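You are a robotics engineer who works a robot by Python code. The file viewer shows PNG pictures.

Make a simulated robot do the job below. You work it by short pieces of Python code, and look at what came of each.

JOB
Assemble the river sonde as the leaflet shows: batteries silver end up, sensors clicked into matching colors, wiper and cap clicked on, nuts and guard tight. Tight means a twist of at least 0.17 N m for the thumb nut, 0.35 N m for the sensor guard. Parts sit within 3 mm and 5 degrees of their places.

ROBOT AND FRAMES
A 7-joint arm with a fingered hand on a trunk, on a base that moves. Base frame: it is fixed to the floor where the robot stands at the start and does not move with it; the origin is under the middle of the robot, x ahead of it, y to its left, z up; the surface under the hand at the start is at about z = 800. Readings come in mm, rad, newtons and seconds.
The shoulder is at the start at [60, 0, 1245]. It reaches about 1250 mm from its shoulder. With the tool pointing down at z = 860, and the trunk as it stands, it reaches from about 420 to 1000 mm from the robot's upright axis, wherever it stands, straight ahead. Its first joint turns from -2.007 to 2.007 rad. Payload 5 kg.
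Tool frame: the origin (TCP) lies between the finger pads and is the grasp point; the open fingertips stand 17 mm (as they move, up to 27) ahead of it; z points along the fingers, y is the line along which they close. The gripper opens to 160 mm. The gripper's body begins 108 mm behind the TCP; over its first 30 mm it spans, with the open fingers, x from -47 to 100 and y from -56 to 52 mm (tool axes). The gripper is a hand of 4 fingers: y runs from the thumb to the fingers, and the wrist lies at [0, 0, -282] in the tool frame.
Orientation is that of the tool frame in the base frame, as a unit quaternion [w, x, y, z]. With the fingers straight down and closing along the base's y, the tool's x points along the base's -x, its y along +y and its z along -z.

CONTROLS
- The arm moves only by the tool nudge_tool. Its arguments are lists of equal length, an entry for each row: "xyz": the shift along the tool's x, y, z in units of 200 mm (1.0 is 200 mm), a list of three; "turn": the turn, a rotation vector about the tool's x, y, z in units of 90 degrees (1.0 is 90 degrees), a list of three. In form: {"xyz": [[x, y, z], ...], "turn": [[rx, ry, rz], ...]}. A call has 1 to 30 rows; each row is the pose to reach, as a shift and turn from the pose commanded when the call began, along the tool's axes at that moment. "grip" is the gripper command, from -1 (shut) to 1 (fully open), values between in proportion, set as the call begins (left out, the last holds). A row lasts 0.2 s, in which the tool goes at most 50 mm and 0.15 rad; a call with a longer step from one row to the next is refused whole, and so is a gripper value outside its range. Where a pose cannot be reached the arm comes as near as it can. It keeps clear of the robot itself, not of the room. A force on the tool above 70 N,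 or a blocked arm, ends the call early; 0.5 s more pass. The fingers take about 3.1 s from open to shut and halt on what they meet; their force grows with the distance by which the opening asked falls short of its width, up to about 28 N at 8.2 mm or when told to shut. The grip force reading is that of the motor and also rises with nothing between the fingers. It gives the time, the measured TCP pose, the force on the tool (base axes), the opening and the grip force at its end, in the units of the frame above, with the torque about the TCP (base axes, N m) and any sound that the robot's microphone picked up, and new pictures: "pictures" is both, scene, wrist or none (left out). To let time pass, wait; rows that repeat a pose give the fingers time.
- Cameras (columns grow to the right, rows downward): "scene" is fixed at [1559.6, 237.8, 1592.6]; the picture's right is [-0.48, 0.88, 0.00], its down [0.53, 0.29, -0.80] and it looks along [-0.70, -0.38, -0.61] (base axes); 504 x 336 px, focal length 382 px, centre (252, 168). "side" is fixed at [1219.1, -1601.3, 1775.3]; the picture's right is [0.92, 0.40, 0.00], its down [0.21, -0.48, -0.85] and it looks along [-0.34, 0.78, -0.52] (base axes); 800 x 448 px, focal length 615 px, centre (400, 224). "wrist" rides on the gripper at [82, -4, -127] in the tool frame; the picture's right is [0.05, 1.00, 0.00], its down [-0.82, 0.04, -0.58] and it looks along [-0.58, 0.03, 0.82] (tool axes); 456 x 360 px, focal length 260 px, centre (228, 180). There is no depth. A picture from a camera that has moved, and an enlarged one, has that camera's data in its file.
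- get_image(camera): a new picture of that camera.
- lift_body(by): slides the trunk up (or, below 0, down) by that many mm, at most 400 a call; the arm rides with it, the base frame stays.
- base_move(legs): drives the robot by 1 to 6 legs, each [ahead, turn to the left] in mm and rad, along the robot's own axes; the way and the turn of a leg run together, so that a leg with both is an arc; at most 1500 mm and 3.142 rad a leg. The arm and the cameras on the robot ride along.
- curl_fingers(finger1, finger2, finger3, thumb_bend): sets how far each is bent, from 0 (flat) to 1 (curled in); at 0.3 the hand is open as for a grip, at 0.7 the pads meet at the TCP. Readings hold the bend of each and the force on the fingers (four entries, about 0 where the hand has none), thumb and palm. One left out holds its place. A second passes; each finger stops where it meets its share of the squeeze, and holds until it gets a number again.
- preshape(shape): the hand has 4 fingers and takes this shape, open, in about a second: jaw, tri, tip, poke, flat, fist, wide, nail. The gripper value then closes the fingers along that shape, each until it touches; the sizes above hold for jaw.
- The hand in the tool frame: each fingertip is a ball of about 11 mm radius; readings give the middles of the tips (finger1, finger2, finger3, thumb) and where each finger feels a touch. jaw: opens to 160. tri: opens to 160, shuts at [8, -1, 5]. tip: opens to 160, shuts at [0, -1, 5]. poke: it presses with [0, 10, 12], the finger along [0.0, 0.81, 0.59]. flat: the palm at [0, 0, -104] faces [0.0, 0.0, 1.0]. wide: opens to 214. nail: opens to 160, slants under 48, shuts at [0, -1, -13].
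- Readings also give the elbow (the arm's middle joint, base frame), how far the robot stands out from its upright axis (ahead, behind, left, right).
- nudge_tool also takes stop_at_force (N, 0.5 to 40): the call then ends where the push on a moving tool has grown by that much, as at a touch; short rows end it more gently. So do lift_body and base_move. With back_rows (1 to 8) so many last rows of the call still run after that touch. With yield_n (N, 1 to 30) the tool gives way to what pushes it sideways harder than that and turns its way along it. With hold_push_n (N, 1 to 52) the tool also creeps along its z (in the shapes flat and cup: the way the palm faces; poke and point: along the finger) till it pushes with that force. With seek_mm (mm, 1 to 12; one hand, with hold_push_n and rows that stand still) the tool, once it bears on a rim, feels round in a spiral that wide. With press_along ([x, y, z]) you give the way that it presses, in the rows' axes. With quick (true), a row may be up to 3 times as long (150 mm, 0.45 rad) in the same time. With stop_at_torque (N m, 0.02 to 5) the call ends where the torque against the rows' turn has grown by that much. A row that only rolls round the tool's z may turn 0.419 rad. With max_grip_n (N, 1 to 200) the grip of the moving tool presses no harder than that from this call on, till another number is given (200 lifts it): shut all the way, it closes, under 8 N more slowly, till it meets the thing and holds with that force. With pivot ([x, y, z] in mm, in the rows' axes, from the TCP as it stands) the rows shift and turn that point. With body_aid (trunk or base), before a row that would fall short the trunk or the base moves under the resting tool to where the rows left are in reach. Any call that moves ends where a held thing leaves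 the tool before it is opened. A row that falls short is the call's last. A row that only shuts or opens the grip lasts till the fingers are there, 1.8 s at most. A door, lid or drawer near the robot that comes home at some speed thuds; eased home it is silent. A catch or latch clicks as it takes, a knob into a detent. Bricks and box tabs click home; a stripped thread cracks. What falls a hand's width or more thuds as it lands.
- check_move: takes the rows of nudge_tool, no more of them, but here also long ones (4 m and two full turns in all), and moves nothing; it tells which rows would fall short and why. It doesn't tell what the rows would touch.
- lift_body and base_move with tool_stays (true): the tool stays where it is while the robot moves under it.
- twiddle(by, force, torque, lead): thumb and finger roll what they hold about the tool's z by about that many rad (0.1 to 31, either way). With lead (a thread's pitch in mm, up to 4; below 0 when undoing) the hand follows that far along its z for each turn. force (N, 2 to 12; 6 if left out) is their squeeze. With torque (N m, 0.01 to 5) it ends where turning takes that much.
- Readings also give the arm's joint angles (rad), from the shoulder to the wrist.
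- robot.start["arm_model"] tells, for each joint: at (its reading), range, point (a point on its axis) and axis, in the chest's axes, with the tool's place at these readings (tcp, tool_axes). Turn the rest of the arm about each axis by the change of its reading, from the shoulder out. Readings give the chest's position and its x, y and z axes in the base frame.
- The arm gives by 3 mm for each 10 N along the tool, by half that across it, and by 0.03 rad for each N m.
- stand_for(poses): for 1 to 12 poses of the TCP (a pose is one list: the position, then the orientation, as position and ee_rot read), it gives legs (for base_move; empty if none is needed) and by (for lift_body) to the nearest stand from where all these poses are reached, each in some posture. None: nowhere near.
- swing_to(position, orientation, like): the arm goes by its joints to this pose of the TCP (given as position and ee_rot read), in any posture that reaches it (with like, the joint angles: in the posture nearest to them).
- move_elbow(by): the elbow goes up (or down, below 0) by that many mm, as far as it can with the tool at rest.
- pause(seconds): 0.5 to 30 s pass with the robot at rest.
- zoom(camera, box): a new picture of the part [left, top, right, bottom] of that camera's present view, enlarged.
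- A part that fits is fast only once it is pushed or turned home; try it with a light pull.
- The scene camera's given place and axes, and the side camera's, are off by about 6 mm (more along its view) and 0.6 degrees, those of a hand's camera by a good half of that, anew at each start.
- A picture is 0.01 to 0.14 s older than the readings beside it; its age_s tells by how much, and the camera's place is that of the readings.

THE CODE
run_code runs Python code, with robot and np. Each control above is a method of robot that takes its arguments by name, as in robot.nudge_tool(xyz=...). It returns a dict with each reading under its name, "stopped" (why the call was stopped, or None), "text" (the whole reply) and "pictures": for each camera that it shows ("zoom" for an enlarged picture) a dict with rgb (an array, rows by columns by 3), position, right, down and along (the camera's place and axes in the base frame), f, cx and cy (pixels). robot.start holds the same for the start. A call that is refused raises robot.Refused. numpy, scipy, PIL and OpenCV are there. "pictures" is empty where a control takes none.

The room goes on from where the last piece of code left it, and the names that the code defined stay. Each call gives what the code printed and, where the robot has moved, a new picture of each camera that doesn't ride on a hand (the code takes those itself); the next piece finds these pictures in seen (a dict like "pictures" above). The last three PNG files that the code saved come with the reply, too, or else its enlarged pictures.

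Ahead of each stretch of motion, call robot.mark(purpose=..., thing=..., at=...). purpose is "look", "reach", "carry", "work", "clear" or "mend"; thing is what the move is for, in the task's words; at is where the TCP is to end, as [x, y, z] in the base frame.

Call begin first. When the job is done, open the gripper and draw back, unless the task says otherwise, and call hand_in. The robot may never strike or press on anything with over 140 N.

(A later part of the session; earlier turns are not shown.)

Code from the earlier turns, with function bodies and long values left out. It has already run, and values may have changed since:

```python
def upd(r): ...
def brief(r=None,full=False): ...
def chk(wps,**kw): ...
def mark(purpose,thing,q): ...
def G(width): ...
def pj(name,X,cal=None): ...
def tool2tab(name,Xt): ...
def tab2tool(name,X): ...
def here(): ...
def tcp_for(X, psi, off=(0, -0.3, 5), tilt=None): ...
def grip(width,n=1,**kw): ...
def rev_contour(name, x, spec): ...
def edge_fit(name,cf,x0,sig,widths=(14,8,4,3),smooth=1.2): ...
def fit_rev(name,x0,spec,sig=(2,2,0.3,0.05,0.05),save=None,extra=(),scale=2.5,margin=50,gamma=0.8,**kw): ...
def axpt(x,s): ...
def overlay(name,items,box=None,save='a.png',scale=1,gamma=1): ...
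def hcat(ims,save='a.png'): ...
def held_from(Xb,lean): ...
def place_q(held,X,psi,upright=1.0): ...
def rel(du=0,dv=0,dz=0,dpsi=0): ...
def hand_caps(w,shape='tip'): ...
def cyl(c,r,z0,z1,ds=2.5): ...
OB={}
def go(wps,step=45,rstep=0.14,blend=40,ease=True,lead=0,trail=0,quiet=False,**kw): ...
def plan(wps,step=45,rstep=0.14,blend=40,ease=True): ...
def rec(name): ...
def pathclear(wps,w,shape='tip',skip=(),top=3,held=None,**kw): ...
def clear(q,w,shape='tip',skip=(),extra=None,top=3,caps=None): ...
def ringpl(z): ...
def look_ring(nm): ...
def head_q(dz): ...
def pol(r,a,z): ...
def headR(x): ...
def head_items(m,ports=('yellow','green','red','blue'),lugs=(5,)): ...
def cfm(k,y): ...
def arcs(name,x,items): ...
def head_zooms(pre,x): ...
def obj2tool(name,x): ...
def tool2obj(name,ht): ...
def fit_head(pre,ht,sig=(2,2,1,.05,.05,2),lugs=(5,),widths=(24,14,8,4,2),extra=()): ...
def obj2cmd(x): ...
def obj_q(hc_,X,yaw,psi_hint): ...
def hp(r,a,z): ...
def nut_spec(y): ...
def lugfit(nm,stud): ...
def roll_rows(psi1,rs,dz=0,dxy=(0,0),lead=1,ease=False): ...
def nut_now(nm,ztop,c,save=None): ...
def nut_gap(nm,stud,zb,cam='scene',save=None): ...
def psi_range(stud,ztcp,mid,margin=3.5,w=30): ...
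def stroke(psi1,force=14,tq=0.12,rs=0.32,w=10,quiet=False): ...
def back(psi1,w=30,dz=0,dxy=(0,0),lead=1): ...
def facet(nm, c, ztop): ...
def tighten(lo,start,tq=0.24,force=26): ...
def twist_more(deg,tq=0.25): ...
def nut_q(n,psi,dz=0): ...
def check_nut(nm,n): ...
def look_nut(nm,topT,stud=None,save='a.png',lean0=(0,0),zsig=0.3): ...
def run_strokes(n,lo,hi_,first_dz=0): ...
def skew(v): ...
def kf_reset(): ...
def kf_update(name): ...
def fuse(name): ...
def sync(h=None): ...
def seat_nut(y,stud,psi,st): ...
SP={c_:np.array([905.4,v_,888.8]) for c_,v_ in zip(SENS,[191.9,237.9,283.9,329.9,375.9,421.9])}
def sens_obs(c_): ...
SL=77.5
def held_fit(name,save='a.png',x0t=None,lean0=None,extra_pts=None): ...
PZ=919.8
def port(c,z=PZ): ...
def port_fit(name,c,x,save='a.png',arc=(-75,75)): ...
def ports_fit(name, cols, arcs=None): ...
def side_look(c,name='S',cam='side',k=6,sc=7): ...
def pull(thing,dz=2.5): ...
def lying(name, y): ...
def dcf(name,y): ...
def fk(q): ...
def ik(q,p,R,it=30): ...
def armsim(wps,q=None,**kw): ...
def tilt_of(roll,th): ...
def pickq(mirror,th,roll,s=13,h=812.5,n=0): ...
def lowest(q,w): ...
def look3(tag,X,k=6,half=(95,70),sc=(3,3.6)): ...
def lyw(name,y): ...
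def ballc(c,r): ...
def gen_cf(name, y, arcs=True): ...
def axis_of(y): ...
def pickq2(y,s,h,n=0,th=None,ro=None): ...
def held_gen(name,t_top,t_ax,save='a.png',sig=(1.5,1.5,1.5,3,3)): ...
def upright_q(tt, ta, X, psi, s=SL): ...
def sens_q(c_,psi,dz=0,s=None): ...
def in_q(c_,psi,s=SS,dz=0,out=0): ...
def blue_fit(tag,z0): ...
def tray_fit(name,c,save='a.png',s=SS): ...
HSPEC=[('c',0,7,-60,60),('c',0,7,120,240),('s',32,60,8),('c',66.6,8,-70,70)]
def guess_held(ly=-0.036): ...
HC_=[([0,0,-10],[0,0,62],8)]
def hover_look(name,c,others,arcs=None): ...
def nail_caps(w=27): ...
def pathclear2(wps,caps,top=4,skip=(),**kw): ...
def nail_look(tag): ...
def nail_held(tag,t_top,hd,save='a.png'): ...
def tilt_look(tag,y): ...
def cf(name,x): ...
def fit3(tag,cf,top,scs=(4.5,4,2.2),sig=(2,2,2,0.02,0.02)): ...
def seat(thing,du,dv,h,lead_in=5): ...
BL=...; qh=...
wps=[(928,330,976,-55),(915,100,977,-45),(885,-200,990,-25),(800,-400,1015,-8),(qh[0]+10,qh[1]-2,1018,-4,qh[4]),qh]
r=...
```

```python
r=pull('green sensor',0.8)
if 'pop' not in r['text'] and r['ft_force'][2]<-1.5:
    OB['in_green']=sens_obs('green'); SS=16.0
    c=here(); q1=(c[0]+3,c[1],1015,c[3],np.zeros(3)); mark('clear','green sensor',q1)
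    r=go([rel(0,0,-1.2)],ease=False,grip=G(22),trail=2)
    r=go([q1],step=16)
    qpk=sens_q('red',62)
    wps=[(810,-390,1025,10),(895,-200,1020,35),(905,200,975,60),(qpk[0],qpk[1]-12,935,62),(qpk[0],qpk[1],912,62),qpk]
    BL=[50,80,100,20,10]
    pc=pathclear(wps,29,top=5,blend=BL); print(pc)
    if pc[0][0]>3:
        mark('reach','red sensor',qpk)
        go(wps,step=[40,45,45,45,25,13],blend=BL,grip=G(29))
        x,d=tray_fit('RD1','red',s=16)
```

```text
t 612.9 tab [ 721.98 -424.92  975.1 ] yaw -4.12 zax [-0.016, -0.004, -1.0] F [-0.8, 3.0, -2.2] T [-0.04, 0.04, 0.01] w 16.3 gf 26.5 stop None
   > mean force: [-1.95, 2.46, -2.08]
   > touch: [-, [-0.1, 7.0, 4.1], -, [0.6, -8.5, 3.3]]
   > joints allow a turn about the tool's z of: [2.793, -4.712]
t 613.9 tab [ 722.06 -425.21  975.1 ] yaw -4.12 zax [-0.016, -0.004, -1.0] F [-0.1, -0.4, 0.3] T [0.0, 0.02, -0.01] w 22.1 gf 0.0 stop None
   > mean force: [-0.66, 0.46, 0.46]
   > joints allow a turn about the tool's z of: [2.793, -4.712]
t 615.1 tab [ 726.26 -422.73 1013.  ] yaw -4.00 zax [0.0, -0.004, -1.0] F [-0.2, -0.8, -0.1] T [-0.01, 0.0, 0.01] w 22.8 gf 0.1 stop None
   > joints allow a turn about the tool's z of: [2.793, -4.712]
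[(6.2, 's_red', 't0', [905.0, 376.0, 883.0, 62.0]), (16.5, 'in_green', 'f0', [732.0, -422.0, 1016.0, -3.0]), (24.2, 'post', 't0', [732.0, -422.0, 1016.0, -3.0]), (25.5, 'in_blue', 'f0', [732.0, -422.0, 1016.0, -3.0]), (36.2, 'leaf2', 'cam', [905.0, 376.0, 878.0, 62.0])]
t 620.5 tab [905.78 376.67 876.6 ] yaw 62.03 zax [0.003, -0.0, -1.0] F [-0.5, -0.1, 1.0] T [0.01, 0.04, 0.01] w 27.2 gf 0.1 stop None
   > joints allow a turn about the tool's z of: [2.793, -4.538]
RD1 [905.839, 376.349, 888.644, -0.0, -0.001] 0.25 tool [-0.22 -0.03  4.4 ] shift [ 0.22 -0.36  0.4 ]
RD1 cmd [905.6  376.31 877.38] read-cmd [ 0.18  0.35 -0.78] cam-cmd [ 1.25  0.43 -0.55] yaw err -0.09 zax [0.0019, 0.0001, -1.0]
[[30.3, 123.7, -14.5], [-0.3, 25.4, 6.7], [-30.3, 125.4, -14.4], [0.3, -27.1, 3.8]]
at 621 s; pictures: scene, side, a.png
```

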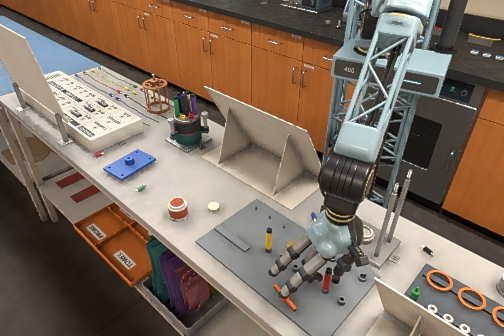

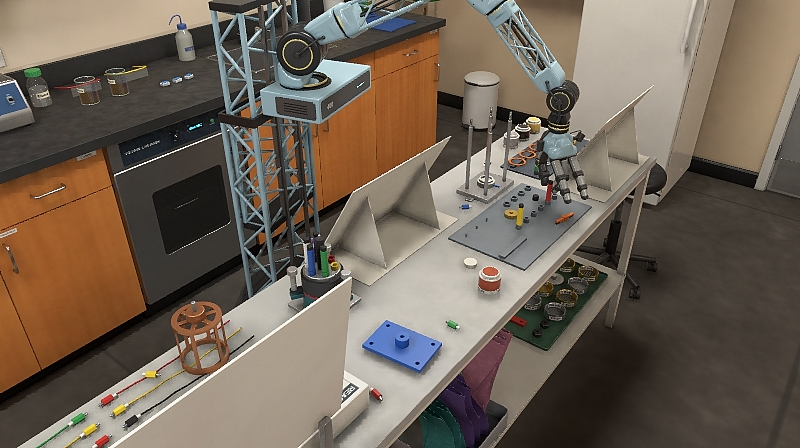

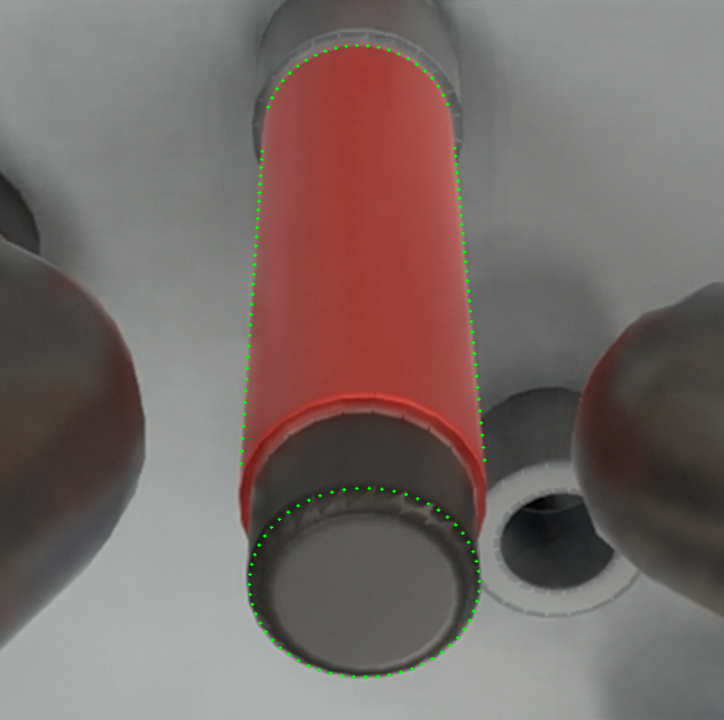

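```python
r=grip(0,max_grip_n=26); print(r['bend'])
HELD={'top':np.array([0,0,-11.6])}
OB.pop('s_red',None)
mark('carry','red sensor',port('red',992))
r=go([rel(dz=13)],step=4,trail=4); print(r['finger forces'],r['bend'])
if not r['stopped'] and r['finger forces'][1]>8:
    r=go([rel(dz=80)],step=25); print(r['finger forces'],r['bend'])
if not r['stopped']:
    x=held_fit('RD2',lean0=(0,0))
    held=held_from(axpt(x,SL),x[3:5]); qh=place_q(held,port('red',PZ+7),62); print(qh)
    wps=[(925,300,976,62),(915,100,977,62),(885,-200,995,62),(800,-372,1020,62),(qh[0]+10,qh[1]+4,1020,62,qh[4]),qh]
    BL=[40,80,80,50,12]
    print(pathclear(wps,14,held=HC_,top=8,blend=BL)); armsim(wps,blend=BL); chk(wps)
    print(clear(place_q(held,port('red',987.5-SL),62),21,top=3))
```

```text
t 622.0 tab [906.19 376.67 876.2 ] yaw 61.92 zax [0.003, -0.0, -1.0] F [-0.2, 0.0, -0.7] T [0.02, -0.05, 0.01] w 11.3 gf 26.0 stop None
   > mean force: [0.17, 0.01, -0.01]
   > touch: [-, [0.7, 7.8, 6.3], -, [-1.0, -8.0, 4.8]]
   > joints allow a turn about the tool's z of: [2.793, -4.538]
   tips [-0.2, 14.8, 6.3] [-0.8, -17.1, 3.0] [0.0, 23.5, 0.0, 0.1, 22.9, 0.1]
[0.13, 0.68, 0.13, 0.67]
t 624.0 tab [906.39 376.31 891.  ] yaw 62.03 zax [0.003, -0.0, -1.0] F [-0.3, -0.4, -0.3] T [0.01, -0.01, -0.02] w 11.3 gf 26.2 stop None
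   > mean force: [0.25, -0.02, -0.17]
   > touch: [-, [0.5, 8.4, 5.8], -, [-1.4, -8.7, 4.0]]
   > joints allow a turn about the tool's z of: [2.793, -4.538]
[0.0, 23.2, 0.1, 0.1, 23.2, 0.0] [0.26, 0.68, 0.27, 0.67]
t 625.4 tab [904.92 376.75 970.2 ] yaw 62.03 zax [0.003, -0.0, -1.0] F [0.4, -0.1, 0.5] T [0.01, 0.01, 0.01] w 11.3 gf 25.4 stop None
   > touch: [-, [0.1, 8.4, 6.2], -, [-1.4, -8.3, 4.7]]
   > joints allow a turn about the tool's z of: [2.618, -4.538]
[0.0, 23.2, 0.1, 0.0, 23.2, 0.1] [0.26, 0.68, 0.27, 0.67]
RD2 [905.458, 374.914, 981.967, -0.027, 0.028] 0.23 tool top [ -1.71   0.94 -11.4 ] bottom [-0.86 -2.1  66.03] tab bottom [903.35 377.06 904.53]
(np.float64(694.3452443862617), np.float64(-373.5447622574089), np.float64(992.7480744574486), 62, array([-2.14, -0.67,  0.  ]))
[(2.8, 'port_red', 'held', [694.0, -374.0, 993.0, 62.0]), (8.2, 'post', 'f0', [694.0, -374.0, 993.0, 62.0]), (8.7, 'in_purple', 't0', [694.0, -374.0, 993.0, 62.0]), (14.8, 'hbody', 'held', [694.0, -374.0, 993.0, 62.0]), (17.0, 'port_yellow', 'held', [696.0, -373.0, 998.0, 62.0]), (18.9, 's_yellow', 'held', [920.0, 193.0, 977.0, 62.0]), (29.9, 'nutB', 'held', [767.0, -370.0, 1020.0, 62.0]), (36.3, 'in_green', 'held', [731.0, -370.0, 1020.0, 62.0])]
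 end q [ 0.79  0.66 -0.22  1.85  0.23  0.62 -0.41] max err 0.0 min margin 0.71 forearm axis to leaf 223 elbow [ 481. -128. 1614.] j6 [ 687. -366. 1274.]
every row is in reach
fingertips at the last pose, as now bent (base frame): [[663.0, -584.0, 990.0], [584.0, -552.0, 986.0], [622.0, -628.0, 991.0], [561.0, -530.0, 988.0]]
[(8.3, 'in_purple', 't0'), (8.8, 'post', 'f0'), (11.3, 'in_green', 'o')]
at 625 s; pictures: scene, side, a.png
```

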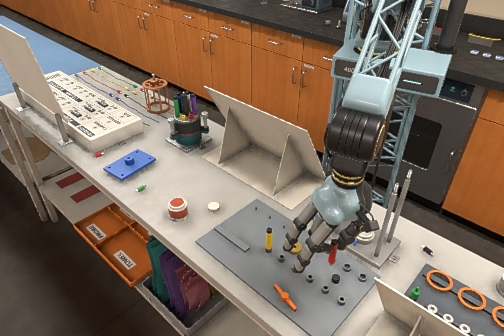

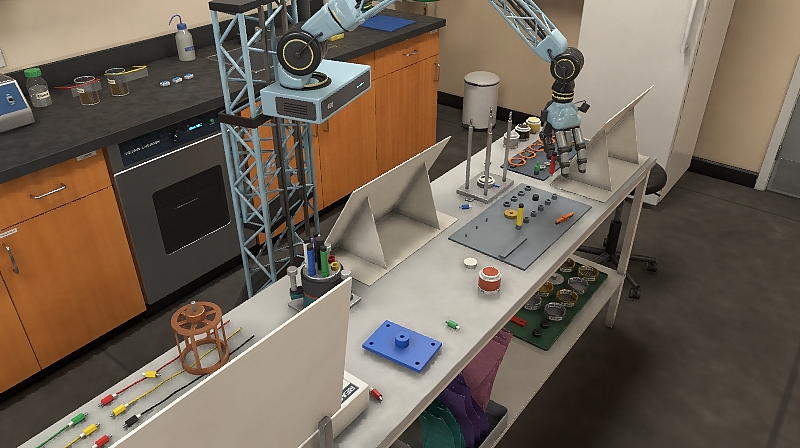

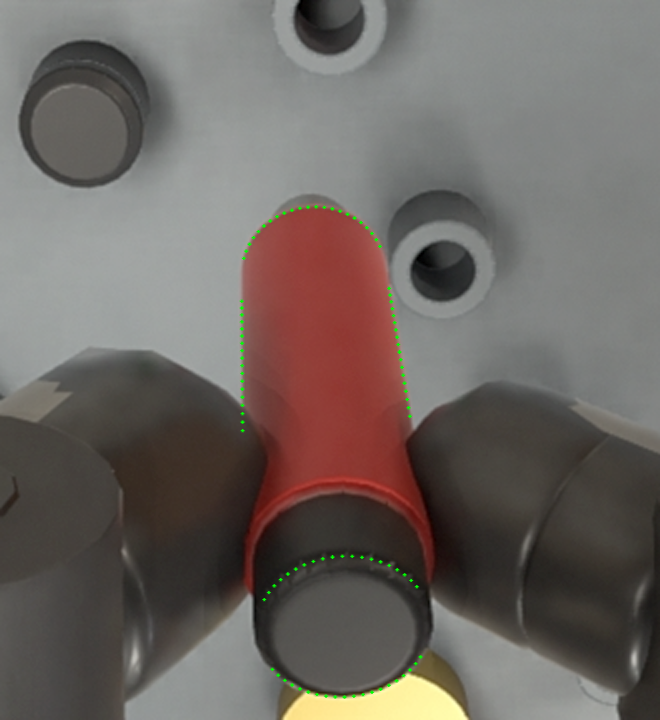

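```python
mark('carry','red sensor',qh)
r=go(wps,step=[32,40,40,40,28,12],blend=BL); print(r['finger forces'])
if not r['stopped']: x,xp=hover_look('RD3','red',['yellow'],{'yellow':(-100,100)})
```

```text
t 631.2 tab [ 693.26 -374.53  992.1 ] yaw 61.91 zax [0.027, -0.027, -0.999] F [0.9, 0.1, -1.2] T [0.0, -0.02, 0.0] w 11.2 gf 25.9 stop None
   > touch: [-, [0.4, 7.5, 6.0], -, [-0.3, -7.0, 4.2]]
   > joints allow a turn about the tool's z of: [4.014, -3.665]
[0.0, 22.9, 0.0, 0.0, 22.9, 0.0]
RD3 [694.394, -375.823, 1003.425, -0.015, 0.018] 0.69 tool top [ -1.39   1.8  -11.19] bottom [ 0.44 -2.66 66.16] tab bottom [ 693.2  -374.39  925.95]
ports shift [-0.25  3.1  -0.08] 0.8 plug - port [-0.48 -2.69  6.23]
RD3 cmd [ 694.08 -373.71  992.46] read-cmd [-0.82 -0.82 -0.36] cam-cmd [-0.59 -0.66 -0.83] yaw err -0.05 zax [0.0242, -0.0294, -0.9993]
at 631 s; pictures: scene, side, a.png
```

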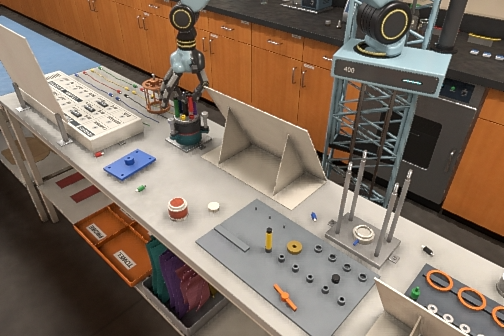

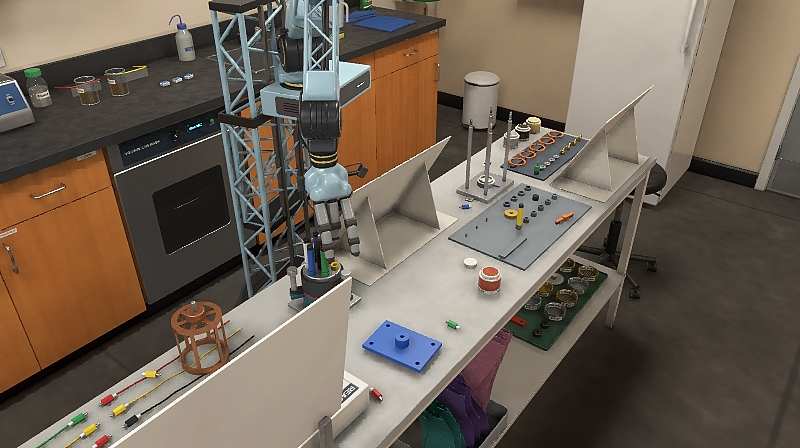

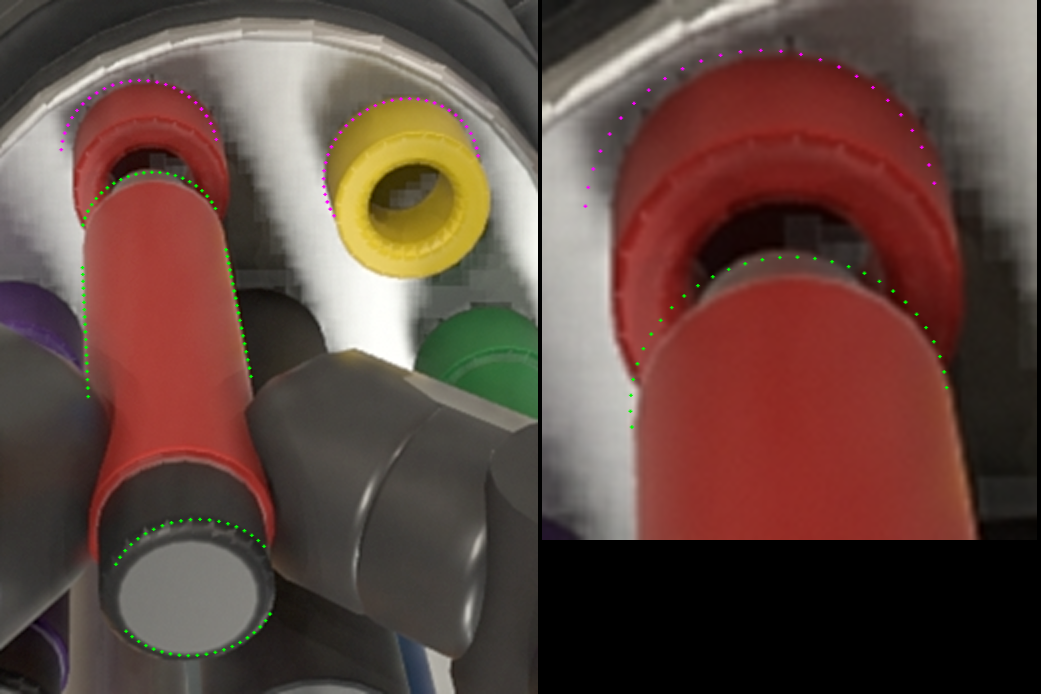

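```python
def hover_refit(name,c,others,top_t,bot_t):
    def cf(y):
        L=[rev_contour(name,[*(port(c)+y),0,0],[('c',0,9.47,-85,85),('c',12,9.47,-60,60)])]+[rev_contour(name,[*(port(o_)+y),0,0],[('c',0,9.47,-180,180),('c',12,9.47,-60,60)]) for o_ in others]
        return np.vstack([l[0] for l in L]),np.vstack([l[1] for l in L])
    y,e=edge_fit(name,cf,[0,0,0],(2,2,0.3),widths=(7,4,3))
    top=tool2tab(name,top_t); a=tool2tab(name,bot_t)-top
    x,e2=fit_rev(name,[*top,-a[0]/a[2],-a[1]/a[2]],HSPEC,sig=(0.5,0.5,0.3,0.01,0.01),widths=(2.5,2,2))
    S=rev_contour(name,x,HSPEC)[0]; P=cf(y)[0]; uv=pj(name,np.vstack([P,S]))
    a=overlay(name,[S,P],np.r_[uv.min(0)-[30,40],uv.max(0)+[30,20]],save=None,scale=2,gamma=0.8)
    u0=pj(name,np.array([port(c)]))[0]; box=[u0[0]-55,u0[1]-60,u0[0]+55,u0[1]+60]
    b=overlay(name,[rev_contour(name,x,[('c',66.6,8,-90,90)])[0],P],box,save=None,scale=4.5); hcat([a,b])
    print('ports shift',y,round(e,2),round(e2,2),'plug - port',axpt(x,SL)-port(c)-y,'top - port',np.array(x[:3])-port(c)-y,'tool',tab2tool(name,x[:3]),tab2tool(name,axpt(x,SL)))
    return x,port(c)+y
x,xp=hover_refit('RD3','red',['yellow'],[-1.71,0.94,-11.4],[-0.86,-2.1,66.03])
```

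```text
ports shift [-0.58 -1.46  0.23] 0.43 0.33 plug - port [-0.12  0.57  6.13] top - port [ 0.48  0.42 83.63] tool [ -1.68   1.33 -11.43] [-0.69 -2.   65.99]
at 631 s; pictures: a.png
```

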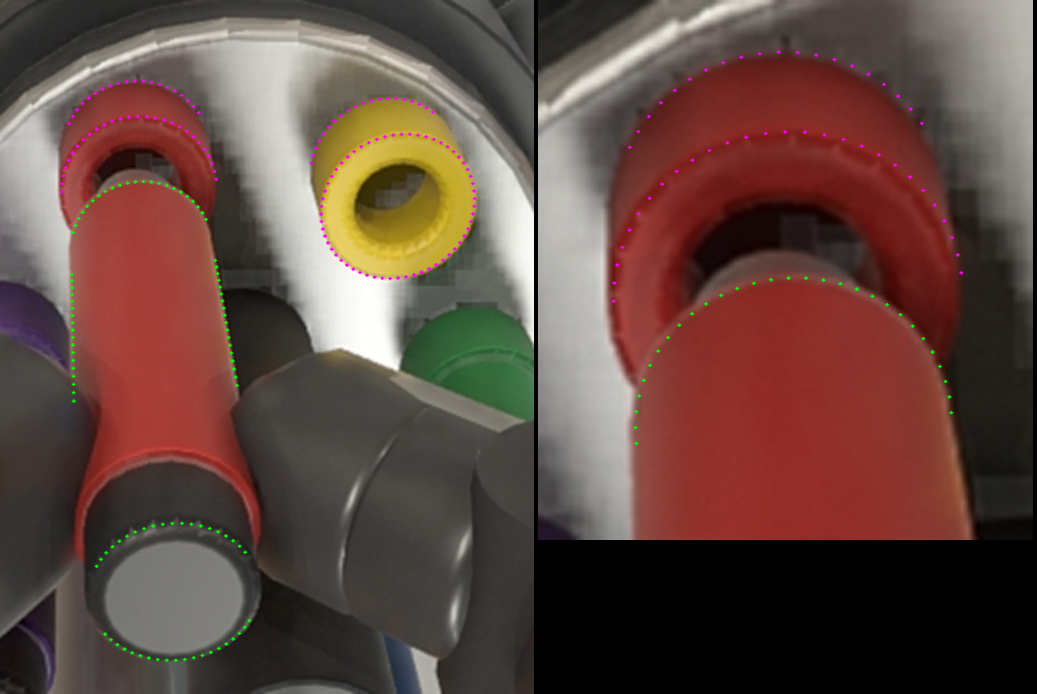

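```python
mark('work','red sensor',rel(-0.1,-0.5,-16.7))
r=go([rel(-0.1,-0.5,-3),rel(-0.1,-0.5,-12),rel(-0.1,-0.5,-23)],step=[3,4,2],blend=1,ease=False,stop_at_force=11); print(r['finger forces'],here())
if 'snap' in r['text']:
    r=pull('red sensor',float(np.clip((r['ft_force'][2]+3.2)/2.3,1,4)))
hcat([side_look('red','S2','scene')])
```

```text
t 633.6 tab [ 693.58 -374.96  975.4 ] yaw 61.91 zax [0.027, -0.027, -0.999] F [-1.7, 0.7, 2.9] T [-0.03, -0.01, -0.06] w 11.3 gf 25.8 stop stopped in row 9: the force on the tool changed by as much as was asked; the commanded pose now lies on the row's line, as far along as the tool got
   > touch: [-, [0.2, 7.9, 4.8], -, [-1.0, -8.0, 3.4]]
   > joints allow a turn about the tool's z of: [4.189, -3.665]
   > heard: snap
   > stopped in row 9: the force on the tool changed by as much as was asked; the commanded pose now lies on the row's line, as far along as the tool got
[0.0, 24.2, 0.1, 0.0, 26.3, 0.0] [ 693.98 -374.21  975.38   61.99]
t 634.3 tab [ 693.8  -375.01  975.8 ] yaw 61.91 zax [0.022, -0.028, -0.999] F [-3.3, 0.5, -3.2] T [0.06, 0.04, -0.03] w 11.2 gf 25.9 stop None
   > mean force: [-2.36, 0.71, -2.52]
   > touch: [-, [-0.3, 7.1, 4.9], -, [-1.6, -8.4, 3.7]]
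   > joints allow a turn about the tool's z of: [4.189, -3.665]
at 634 s; pictures: scene, side, a.png
```

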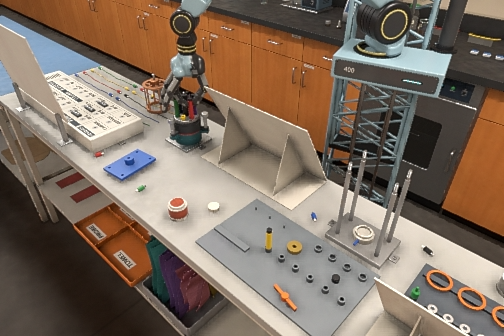

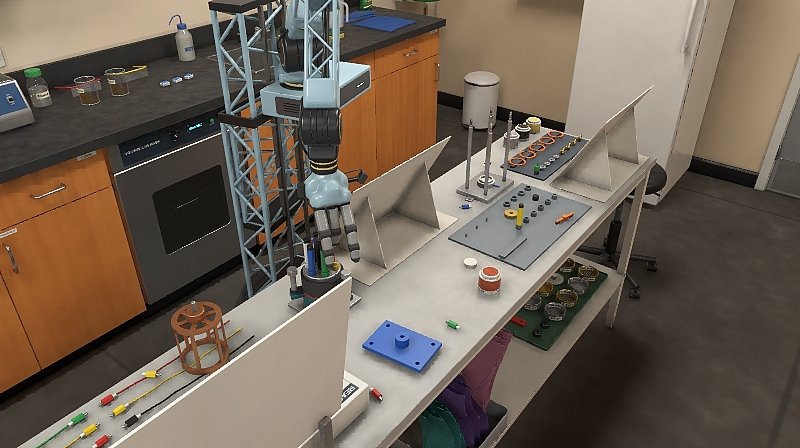

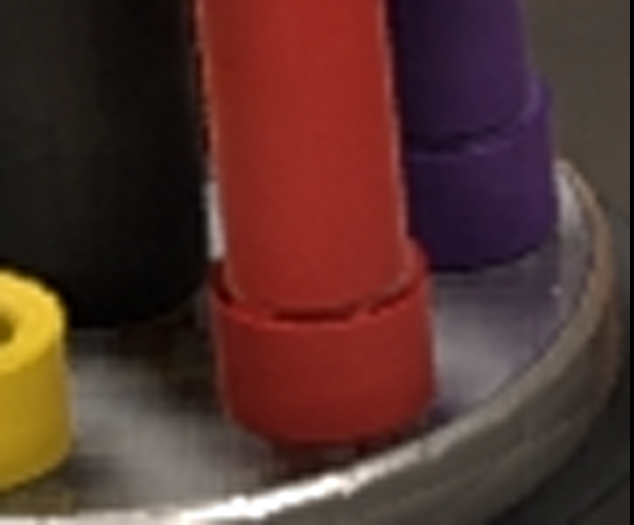

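```python
def real_caps(w):
    # measured sizes: finger ball 10.5, thumb ball 12; w = gap between the pads
    f=w/2+10.5; t=-(w/2+12)
    C=[((0,f,5.6),(0,f+18.5,-12),10.7,'f0'),((0,t,3.4),(0,t-13,-20.5),12.3,'t0')]
    return [(np.array(a_,float),np.array(b_,float),r_,n_) for a_,b_,r_,n_ in C]+[c_ for c_ in hand_caps(w) if c_[3] not in ('f0','t0')]
def sens_obs(c_): X=port(c_); return np.vstack([cyl(X,7.3,977.5,987,1.0),cyl(X,6,987,988,1.0),cyl(X,8,920,977.5)])
for c_ in ('white','blue','purple','green','red'): OB['in_'+c_]=sens_obs(c_)
for s_ in (4,5):
  for w_ in (13,17):
    print(s_,w_,[(p_,[t_[0] for t_ in sorted(clear((*tcp_for(port('yellow',987-s_),p_,(-1.5,0,4.8),[-2,0,0]),p_,np.array([-2.,0,0])),w_,caps=real_caps(w_),top=2),key=lambda t_:t_[1])]) for p_ in (26,28,30,32)])
c=here(); q1=(c[0]+1,c[1]+2,1016,c[3],np.zeros(3)); mark('clear','red sensor',q1)
r=go([rel(0,0,-1.2)],ease=False,grip=G(22),trail=2)
r=go([q1],step=16)
qpk=(*tcp_for(SP['yellow']+[0.4,0,-4.8],28,(-0.7,-0.4,4.8)),28)
wps=[(810,-365,1025,55),(895,-180,1010,42),(qpk[0],qpk[1]-40,945,28),(qpk[0],qpk[1],915,28),qpk]
BL=[50,80,30,10]
pc=pathclear(wps,27,top=5,blend=BL); print(pc)
if pc[0][0]>3:
    mark('reach','yellow sensor',qpk)
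    go(wps,step=[40,45,45,25,13],blend=BL,grip=G(27))
    x,d=tray_fit('YE1','yellow',s=4.8)
```

```text
4 13 [(26, [-1.4, 0.7]), (28, [-0.6, -0.0]), (30, [0.2, -0.8]), (32, [1.0, -1.5])]
4 17 [(26, [-1.9, 0.3]), (28, [-1.1, -0.5]), (30, [-0.2, -1.3]), (32, [0.6, -2.1])]
5 13 [(26, [-1.7, 0.5]), (28, [-0.9, -0.2]), (30, [-0.1, -1.0]), (32, [0.8, -1.7])]
5 17 [(26, [-2.1, 0.2]), (28, [-1.3, -0.6]), (30, [-0.4, -1.5]), (32, [0.5, -2.3])]
t 635.4 tab [ 694.94 -375.01  976.8 ] yaw 61.91 zax [0.027, -0.027, -0.999] F [-0.9, 0.3, -0.8] T [-0.01, -0.01, 0.02] w 22.0 gf 0.1 stop None
   > mean force: [-1.55, -0.63, -0.12]
   > joints allow a turn about the tool's z of: [4.189, -3.665]
t 636.6 tab [ 694.78 -372.88 1015.9 ] yaw 62.03 zax [0.002, -0.003, -1.0] F [-0.6, -0.6, 0.9] T [0.0, -0.01, -0.02] w 20.5 gf 0.0 stop None
   > joints allow a turn about the tool's z of: [4.014, -3.665]
[(6.0, 's_yellow', 'f0', [906.0, 192.0, 889.0, 28.0]), (14.9, 'in_red', 't0', [713.0, -371.0, 1017.0, 61.0]), (22.0, 'post', 'f0', [701.0, -372.0, 1017.0, 62.0]), (24.0, 'in_purple', 't0', [701.0, -372.0, 1017.0, 62.0]), (29.0, 'in_green', 'f0', [701.0, -372.0, 1017.0, 62.0])]
t 641.0 tab [905.39 191.87 888.  ] yaw 27.86 zax [0.004, 0.001, -1.0] F [-0.2, 0.0, -0.3] T [-0.01, -0.05, 0.01] w 25.1 gf 0.1 stop None
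   > joints allow a turn about the tool's z of: [2.443, -5.061]
YE1 [904.099, 191.7, 888.724, -0.0, 0.001] 0.49 tool [-1.8  -0.59  4.66] shift [-1.69 -0.67  0.13]
YE1 cmd [905.94 192.02 888.73] read-cmd [-0.55 -0.15 -0.73] cam-cmd [0.66 0.14 0.18] yaw err -0.10 zax [0.0013, 0.0025, -1.0]
[[29.6, 125.9, -14.5], [0.2, 24.2, 7.3], [-30.2, 125.2, -14.9], [0.3, -26.7, 3.2]]
at 641 s; pictures: scene, side, a.png
```

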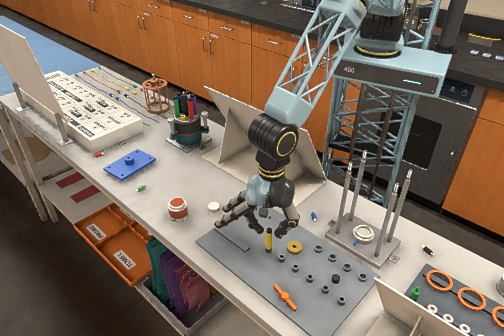

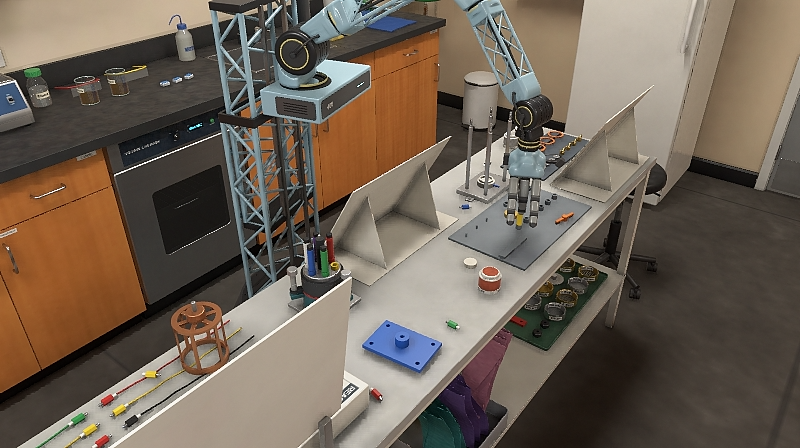

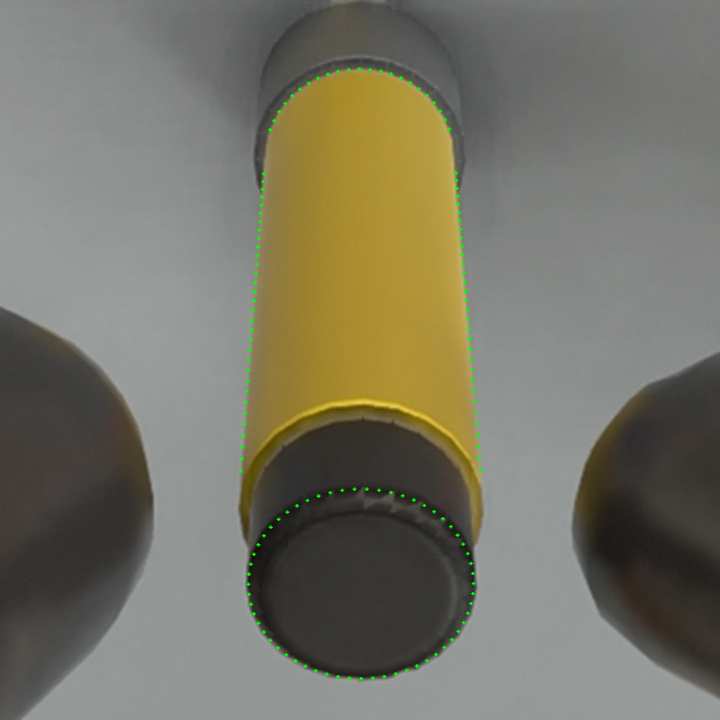

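```python
r=grip(0,max_grip_n=26); print(r['bend'])
HELD={'top':np.array([-3,0,-0.2])}
HSPEC=[('c',0,7,-60,60),('c',0,7,120,240),('s',24,60,8),('c',66.6,8,-70,70)]
x=held_fit('YE2',lean0=(0,0),save=None)
OB.pop('s_yellow',None)
mark('carry','yellow sensor',port('yellow',1003))
r=go([rel(dz=13)],step=4,trail=5); print(r['finger forces'],r['bend'])
x=held_fit('YE3')
```

```text
t 642.5 tab [905.47 191.58 887.9 ] yaw 27.86 zax [0.004, -0.0, -1.0] F [0.4, -0.4, -0.7] T [-0.08, -0.03, -0.01] w 8.2 gf 26.0 stop None
   > mean force: [-0.16, -0.17, 0.23]
   > touch: [-, [-1.6, 8.1, 7.7], -, [-0.8, -7.7, 6.0]]
   > joints allow a turn about the tool's z of: [2.443, -5.061]
   tips [-0.2, 14.3, 6.1] [0.3, -17.0, 3.5] [0.0, 23.6, 0.1, 0.0, 22.9, 0.1]
[0.13, 0.68, 0.14, 0.68]
YE2 [903.501, 190.726, 888.176, 0.001, 0.024] 0.28 tool top [-2.78 -0.2   0.31] bottom [-2.05 -1.79 77.79] tab bottom [903.58 192.56 810.7 ]
t 644.7 tab [906.22 193.02 901.6 ] yaw 27.86 zax [0.004, 0.001, -1.0] F [-0.3, 0.2, -0.6] T [0.01, 0.01, -0.02] w 8.3 gf 25.9 stop None
   > mean force: [0.13, 0.06, 0.03]
   > touch: [-, [-0.1, 7.6, 8.1], -, [-1.1, -8.2, 5.9]]
   > joints allow a turn about the tool's z of: [2.443, -5.061]
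[0.0, 23.3, 0.1, 0.1, 23.6, 0.0] [0.26, 0.68, 0.28, 0.68]
YE3 [903.757, 191.077, 901.174, -0.006, 0.043] 0.25 tool top [-3.06  0.04  0.7 ] bottom [-2.15 -3.1  78.13] tab bottom [903.3  194.41 823.75]
at 645 s; pictures: scene, side, a.png
```

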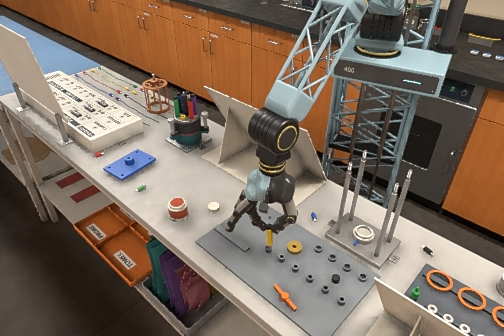

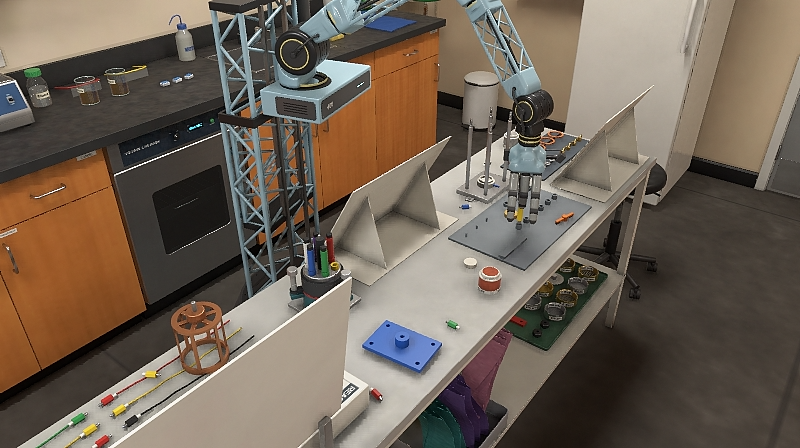

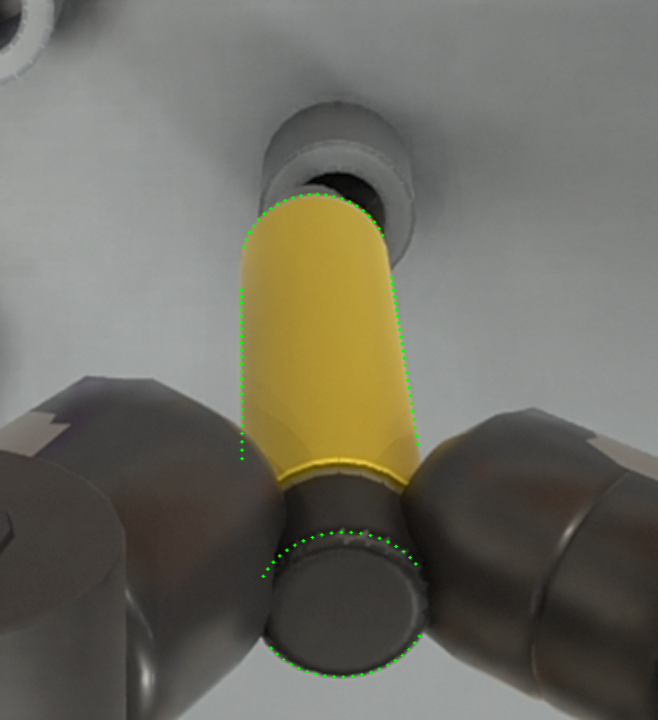

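```python
r=upd(robot.pause(seconds=1.5)); brief(r); print(r['finger forces'],r['fingertips'])
x=held_fit('YE4')
```

```text
t 646.2 tab [906.22 193.02 901.6 ] yaw 27.86 zax [0.004, 0.001, -1.0] F [0.0, 0.0, 0.0] T [0.02, -0.01, 0.0] w 8.3 gf 25.8 stop None
   > mean force: [0.12, 0.0, -0.54]
   > touch: [-, [-0.8, 7.2, 8.7], -, [-1.4, -8.1, 6.0]]
[0.1, 23.1, 0.0, 0.0, 23.6, 0.0] [[30.1, 95.9, 5.2], [-0.2, 14.3, 6.1], [-30.4, 93.5, 4.5], [0.3, -17.0, 3.5]]
YE4 [903.649, 191.018, 900.878, -0.005, 0.044] 0.25 tool top [-3.27  0.08  1.02] bottom [-2.25 -3.12 78.45] tab bottom [903.27 194.45 823.46]
at 646 s; pictures: scene, side, a.png
```

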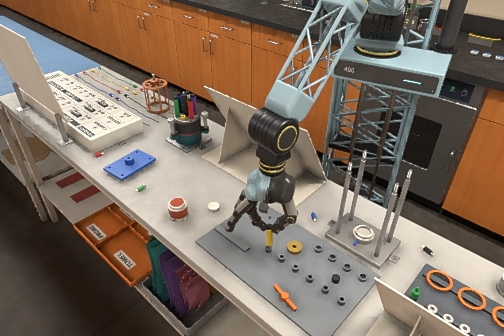

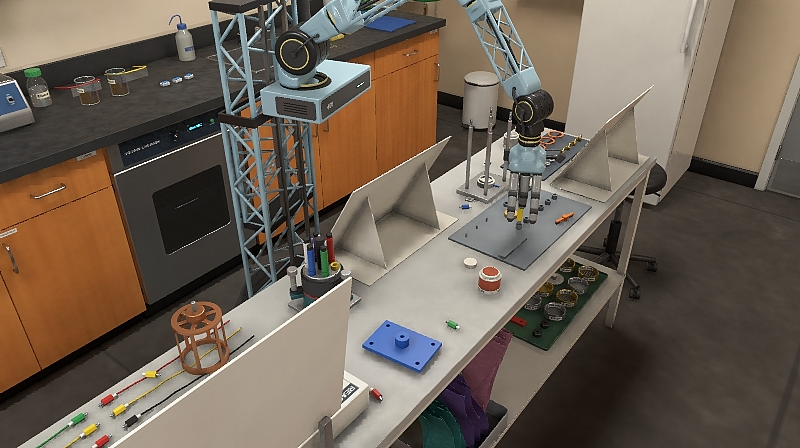

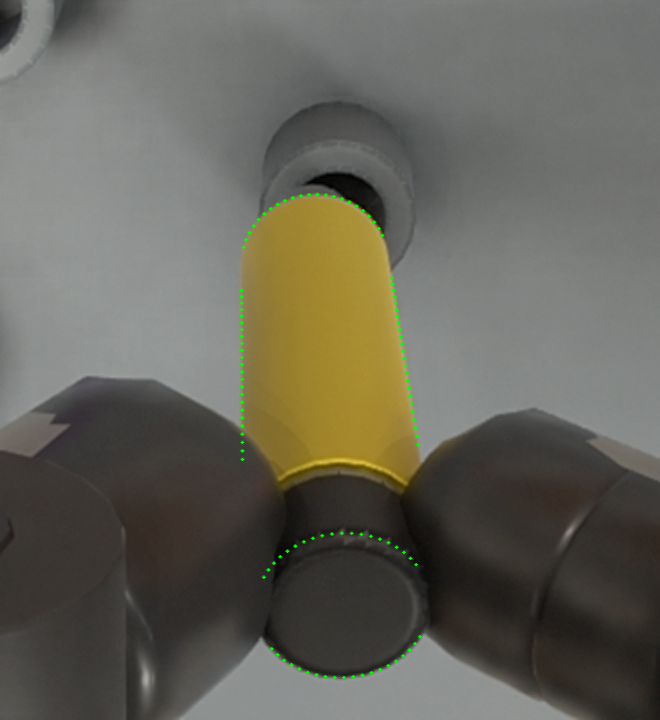

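```python
HELD['top']=np.array([-2.7,0.05,0.1])
r=go([rel(dz=70)],step=25); print(r['finger forces'],r['bend'])
if not r['stopped']:
    x=held_fit('YE5'); top5=HELD['top'].copy(); bot5=top5+SL*HELD['ax']
    held=held_from(axpt(x,SL),x[3:5])
    for p_ in (26,28,30,32):
        q_=place_q(held,port('yellow',987-SL),p_); print(p_,sorted(clear(q_,14,caps=real_caps(14),top=3),key=lambda t_:t_[1]))
    qh=place_q(held,port('yellow',PZ+6),29); print(qh)
    wps=[(905,60,985,28),(885,-200,1005,28),(800,-365,1028,29),(qh[0]+10,qh[1]+5,1028,29,qh[4]),qh]
    BL=[80,80,50,12]
    print(pathclear(wps,14,held=[([-3,0,0],[-2,-3,73],8)],top=8,blend=BL)); armsim(wps,blend=BL); chk(wps)
```

```text
t 648.2 tab [904.59 191.76 973.3 ] yaw 27.86 zax [0.004, 0.001, -1.0] F [-0.1, 0.1, -0.9] T [0.01, 0.0, 0.02] w 8.3 gf 26.3 stop None
   > touch: [-, [-1.8, 7.0, 7.4], -, [-1.4, -7.4, 6.1]]
   > joints allow a turn about the tool's z of: [2.443, -5.061]
[0.0, 23.1, 0.0, 0.1, 23.6, 0.0] [0.26, 0.68, 0.28, 0.68]
YE5 [902.785, 190.712, 972.157, -0.01, 0.044] 0.28 tool top [-3.01  0.06  0.65] bottom [-2.35 -3.22 78.08] tab bottom [902.03 194.09 894.73]
26 [(0.2, 'in_green', 'f0'), (2.5, 'in_red', 't0'), (17.7, 'post', 'f0')]
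28 [(1.0, 'in_green', 'f0'), (1.7, 'in_red', 't0'), (18.1, 'post', 't0')]
30 [(1.9, 'in_green', 'f0'), (0.9, 'in_red', 't0'), (17.6, 'post', 't0')]
32 [(2.7, 'in_green', 'f0'), (0.2, 'in_red', 't0'), (17.1, 'post', 't0')]
(np.float64(724.8931849303633), np.float64(-389.0535455778479), np.float64(1003.2706776800195), 29, array([-2.47, -0.64,  0.  ]))
[(2.3, 'port_yellow', 'held', [725.0, -389.0, 1003.0, 29.0]), (5.4, 'in_red', 't0', [725.0, -389.0, 1003.0, 29.0]), (7.1, 'in_green', 'f0', [725.0, -389.0, 1003.0, 29.0]), (14.3, 'hbody', 'held', [725.0, -389.0, 1003.0, 29.0]), (16.5, 'post', 'held', [727.0, -388.0, 1008.0, 29.0]), (25.3, 'nutB', 'held', [762.0, -376.0, 1028.0, 29.0]), (33.6, 'leaf', 't2', [751.0, -379.0, 1028.0, 29.0]), (85.3, 'clay', 'held', [894.0, -87.0, 996.0, 28.0])]
 end q [ 0.67  0.71 -0.37  1.75  0.33  0.7   0.12] max err 0.0 min margin 0.81 forearm axis to leaf 238 elbow [ 515. -105. 1597.] j6 [ 722. -377. 1285.]
every row is in reach
fingertips at the last pose, as now bent (base frame): [[652.0, -650.0, 1001.0], [603.0, -578.0, 997.0], [593.0, -663.0, 1003.0], [595.0, -548.0, 998.0]]
at 648 s; pictures: scene, side, a.png
```

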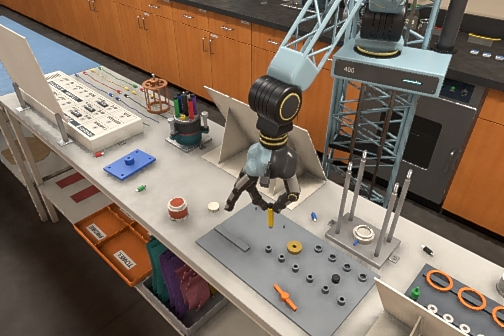

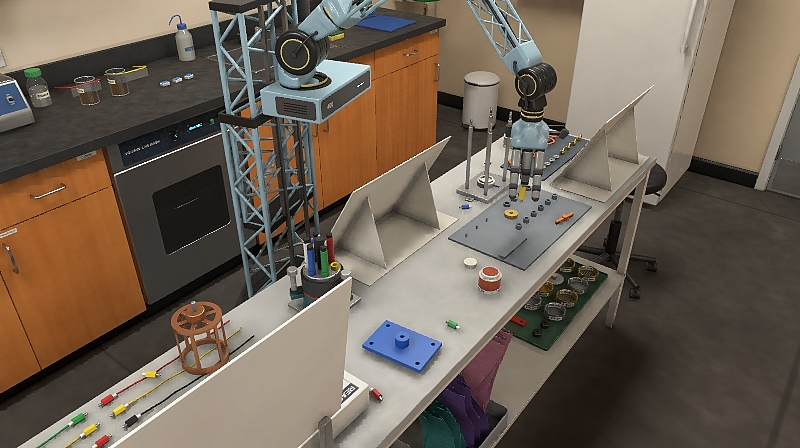

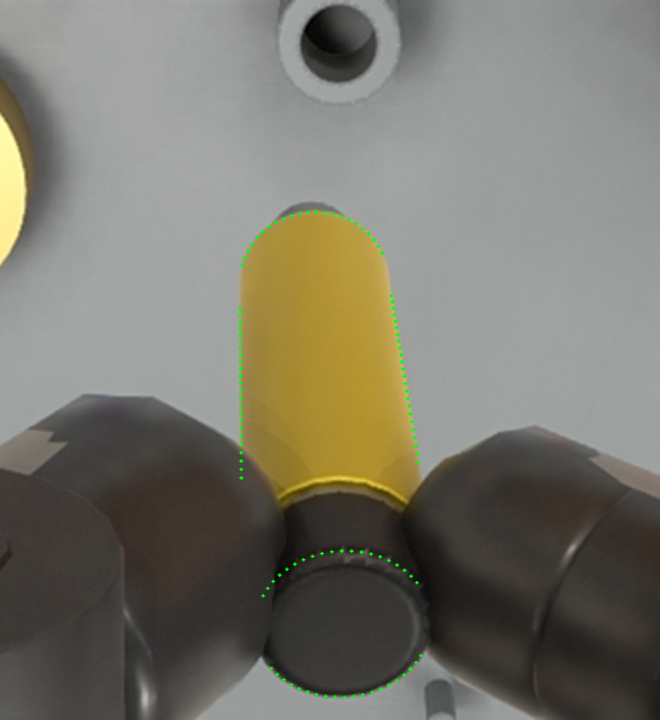

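```python
qh=place_q(held,port('yellow',PZ+11),29)
wps=[(905,60,985,28),(885,-200,1005,28),(800,-365,1030,29),(qh[0]+10,qh[1]+5,1030,29,qh[4]),qh]
mark('carry','yellow sensor',qh)
r=go(wps,step=[32,40,40,28,12],blend=BL); print(r['finger forces'])
if not r['stopped']:
    x=held_fit('YE6',save=None)
    def cf(y):
        L=[rev_contour('YE6',[*(port('yellow')+y),0,0],[('c',0,9.47,-85,85),('c',12,9.47,-60,60)])]
        return np.vstack([l[0] for l in L]),np.vstack([l[1] for l in L])
    x,xp=hover_refit('YE6','yellow',[],top5,bot5)
    look3('YE6',port('yellow',965),half=(85,125))
```

```text
t 652.8 tab [ 724.17 -390.58 1009.  ] yaw 29.01 zax [0.009, -0.044, -0.999] F [-0.6, 0.3, -1.2] T [-0.01, 0.01, -0.03] w 8.6 gf 11.9 stop None
   > touch: [-, [-1.1, 6.8, 7.0], -, [-1.9, -7.7, 7.0]]
   > joints allow a turn about the tool's z of: [3.491, -4.189]
[0.1, 11.8, 0.0, 0.0, 11.6, 0.1]
YE6 [721.99, -391.27, 1007.695, 0.003, 0.016] 0.32 tool top [-3.22 -0.21  0.65] bottom [-1.58 -4.57 78.01] tab bottom [ 722.2  -390.05  930.2 ]
ports shift [-1.01  0.13  0.  ] 0.58 0.29 plug - port [ 1.3   0.17 10.47] top - port [ 1.32 -0.67 87.97] tool [-3.14 -0.24  0.58] [-1.89 -4.39 77.96]
at 653 s; pictures: scene, side, a.png, b.png
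```

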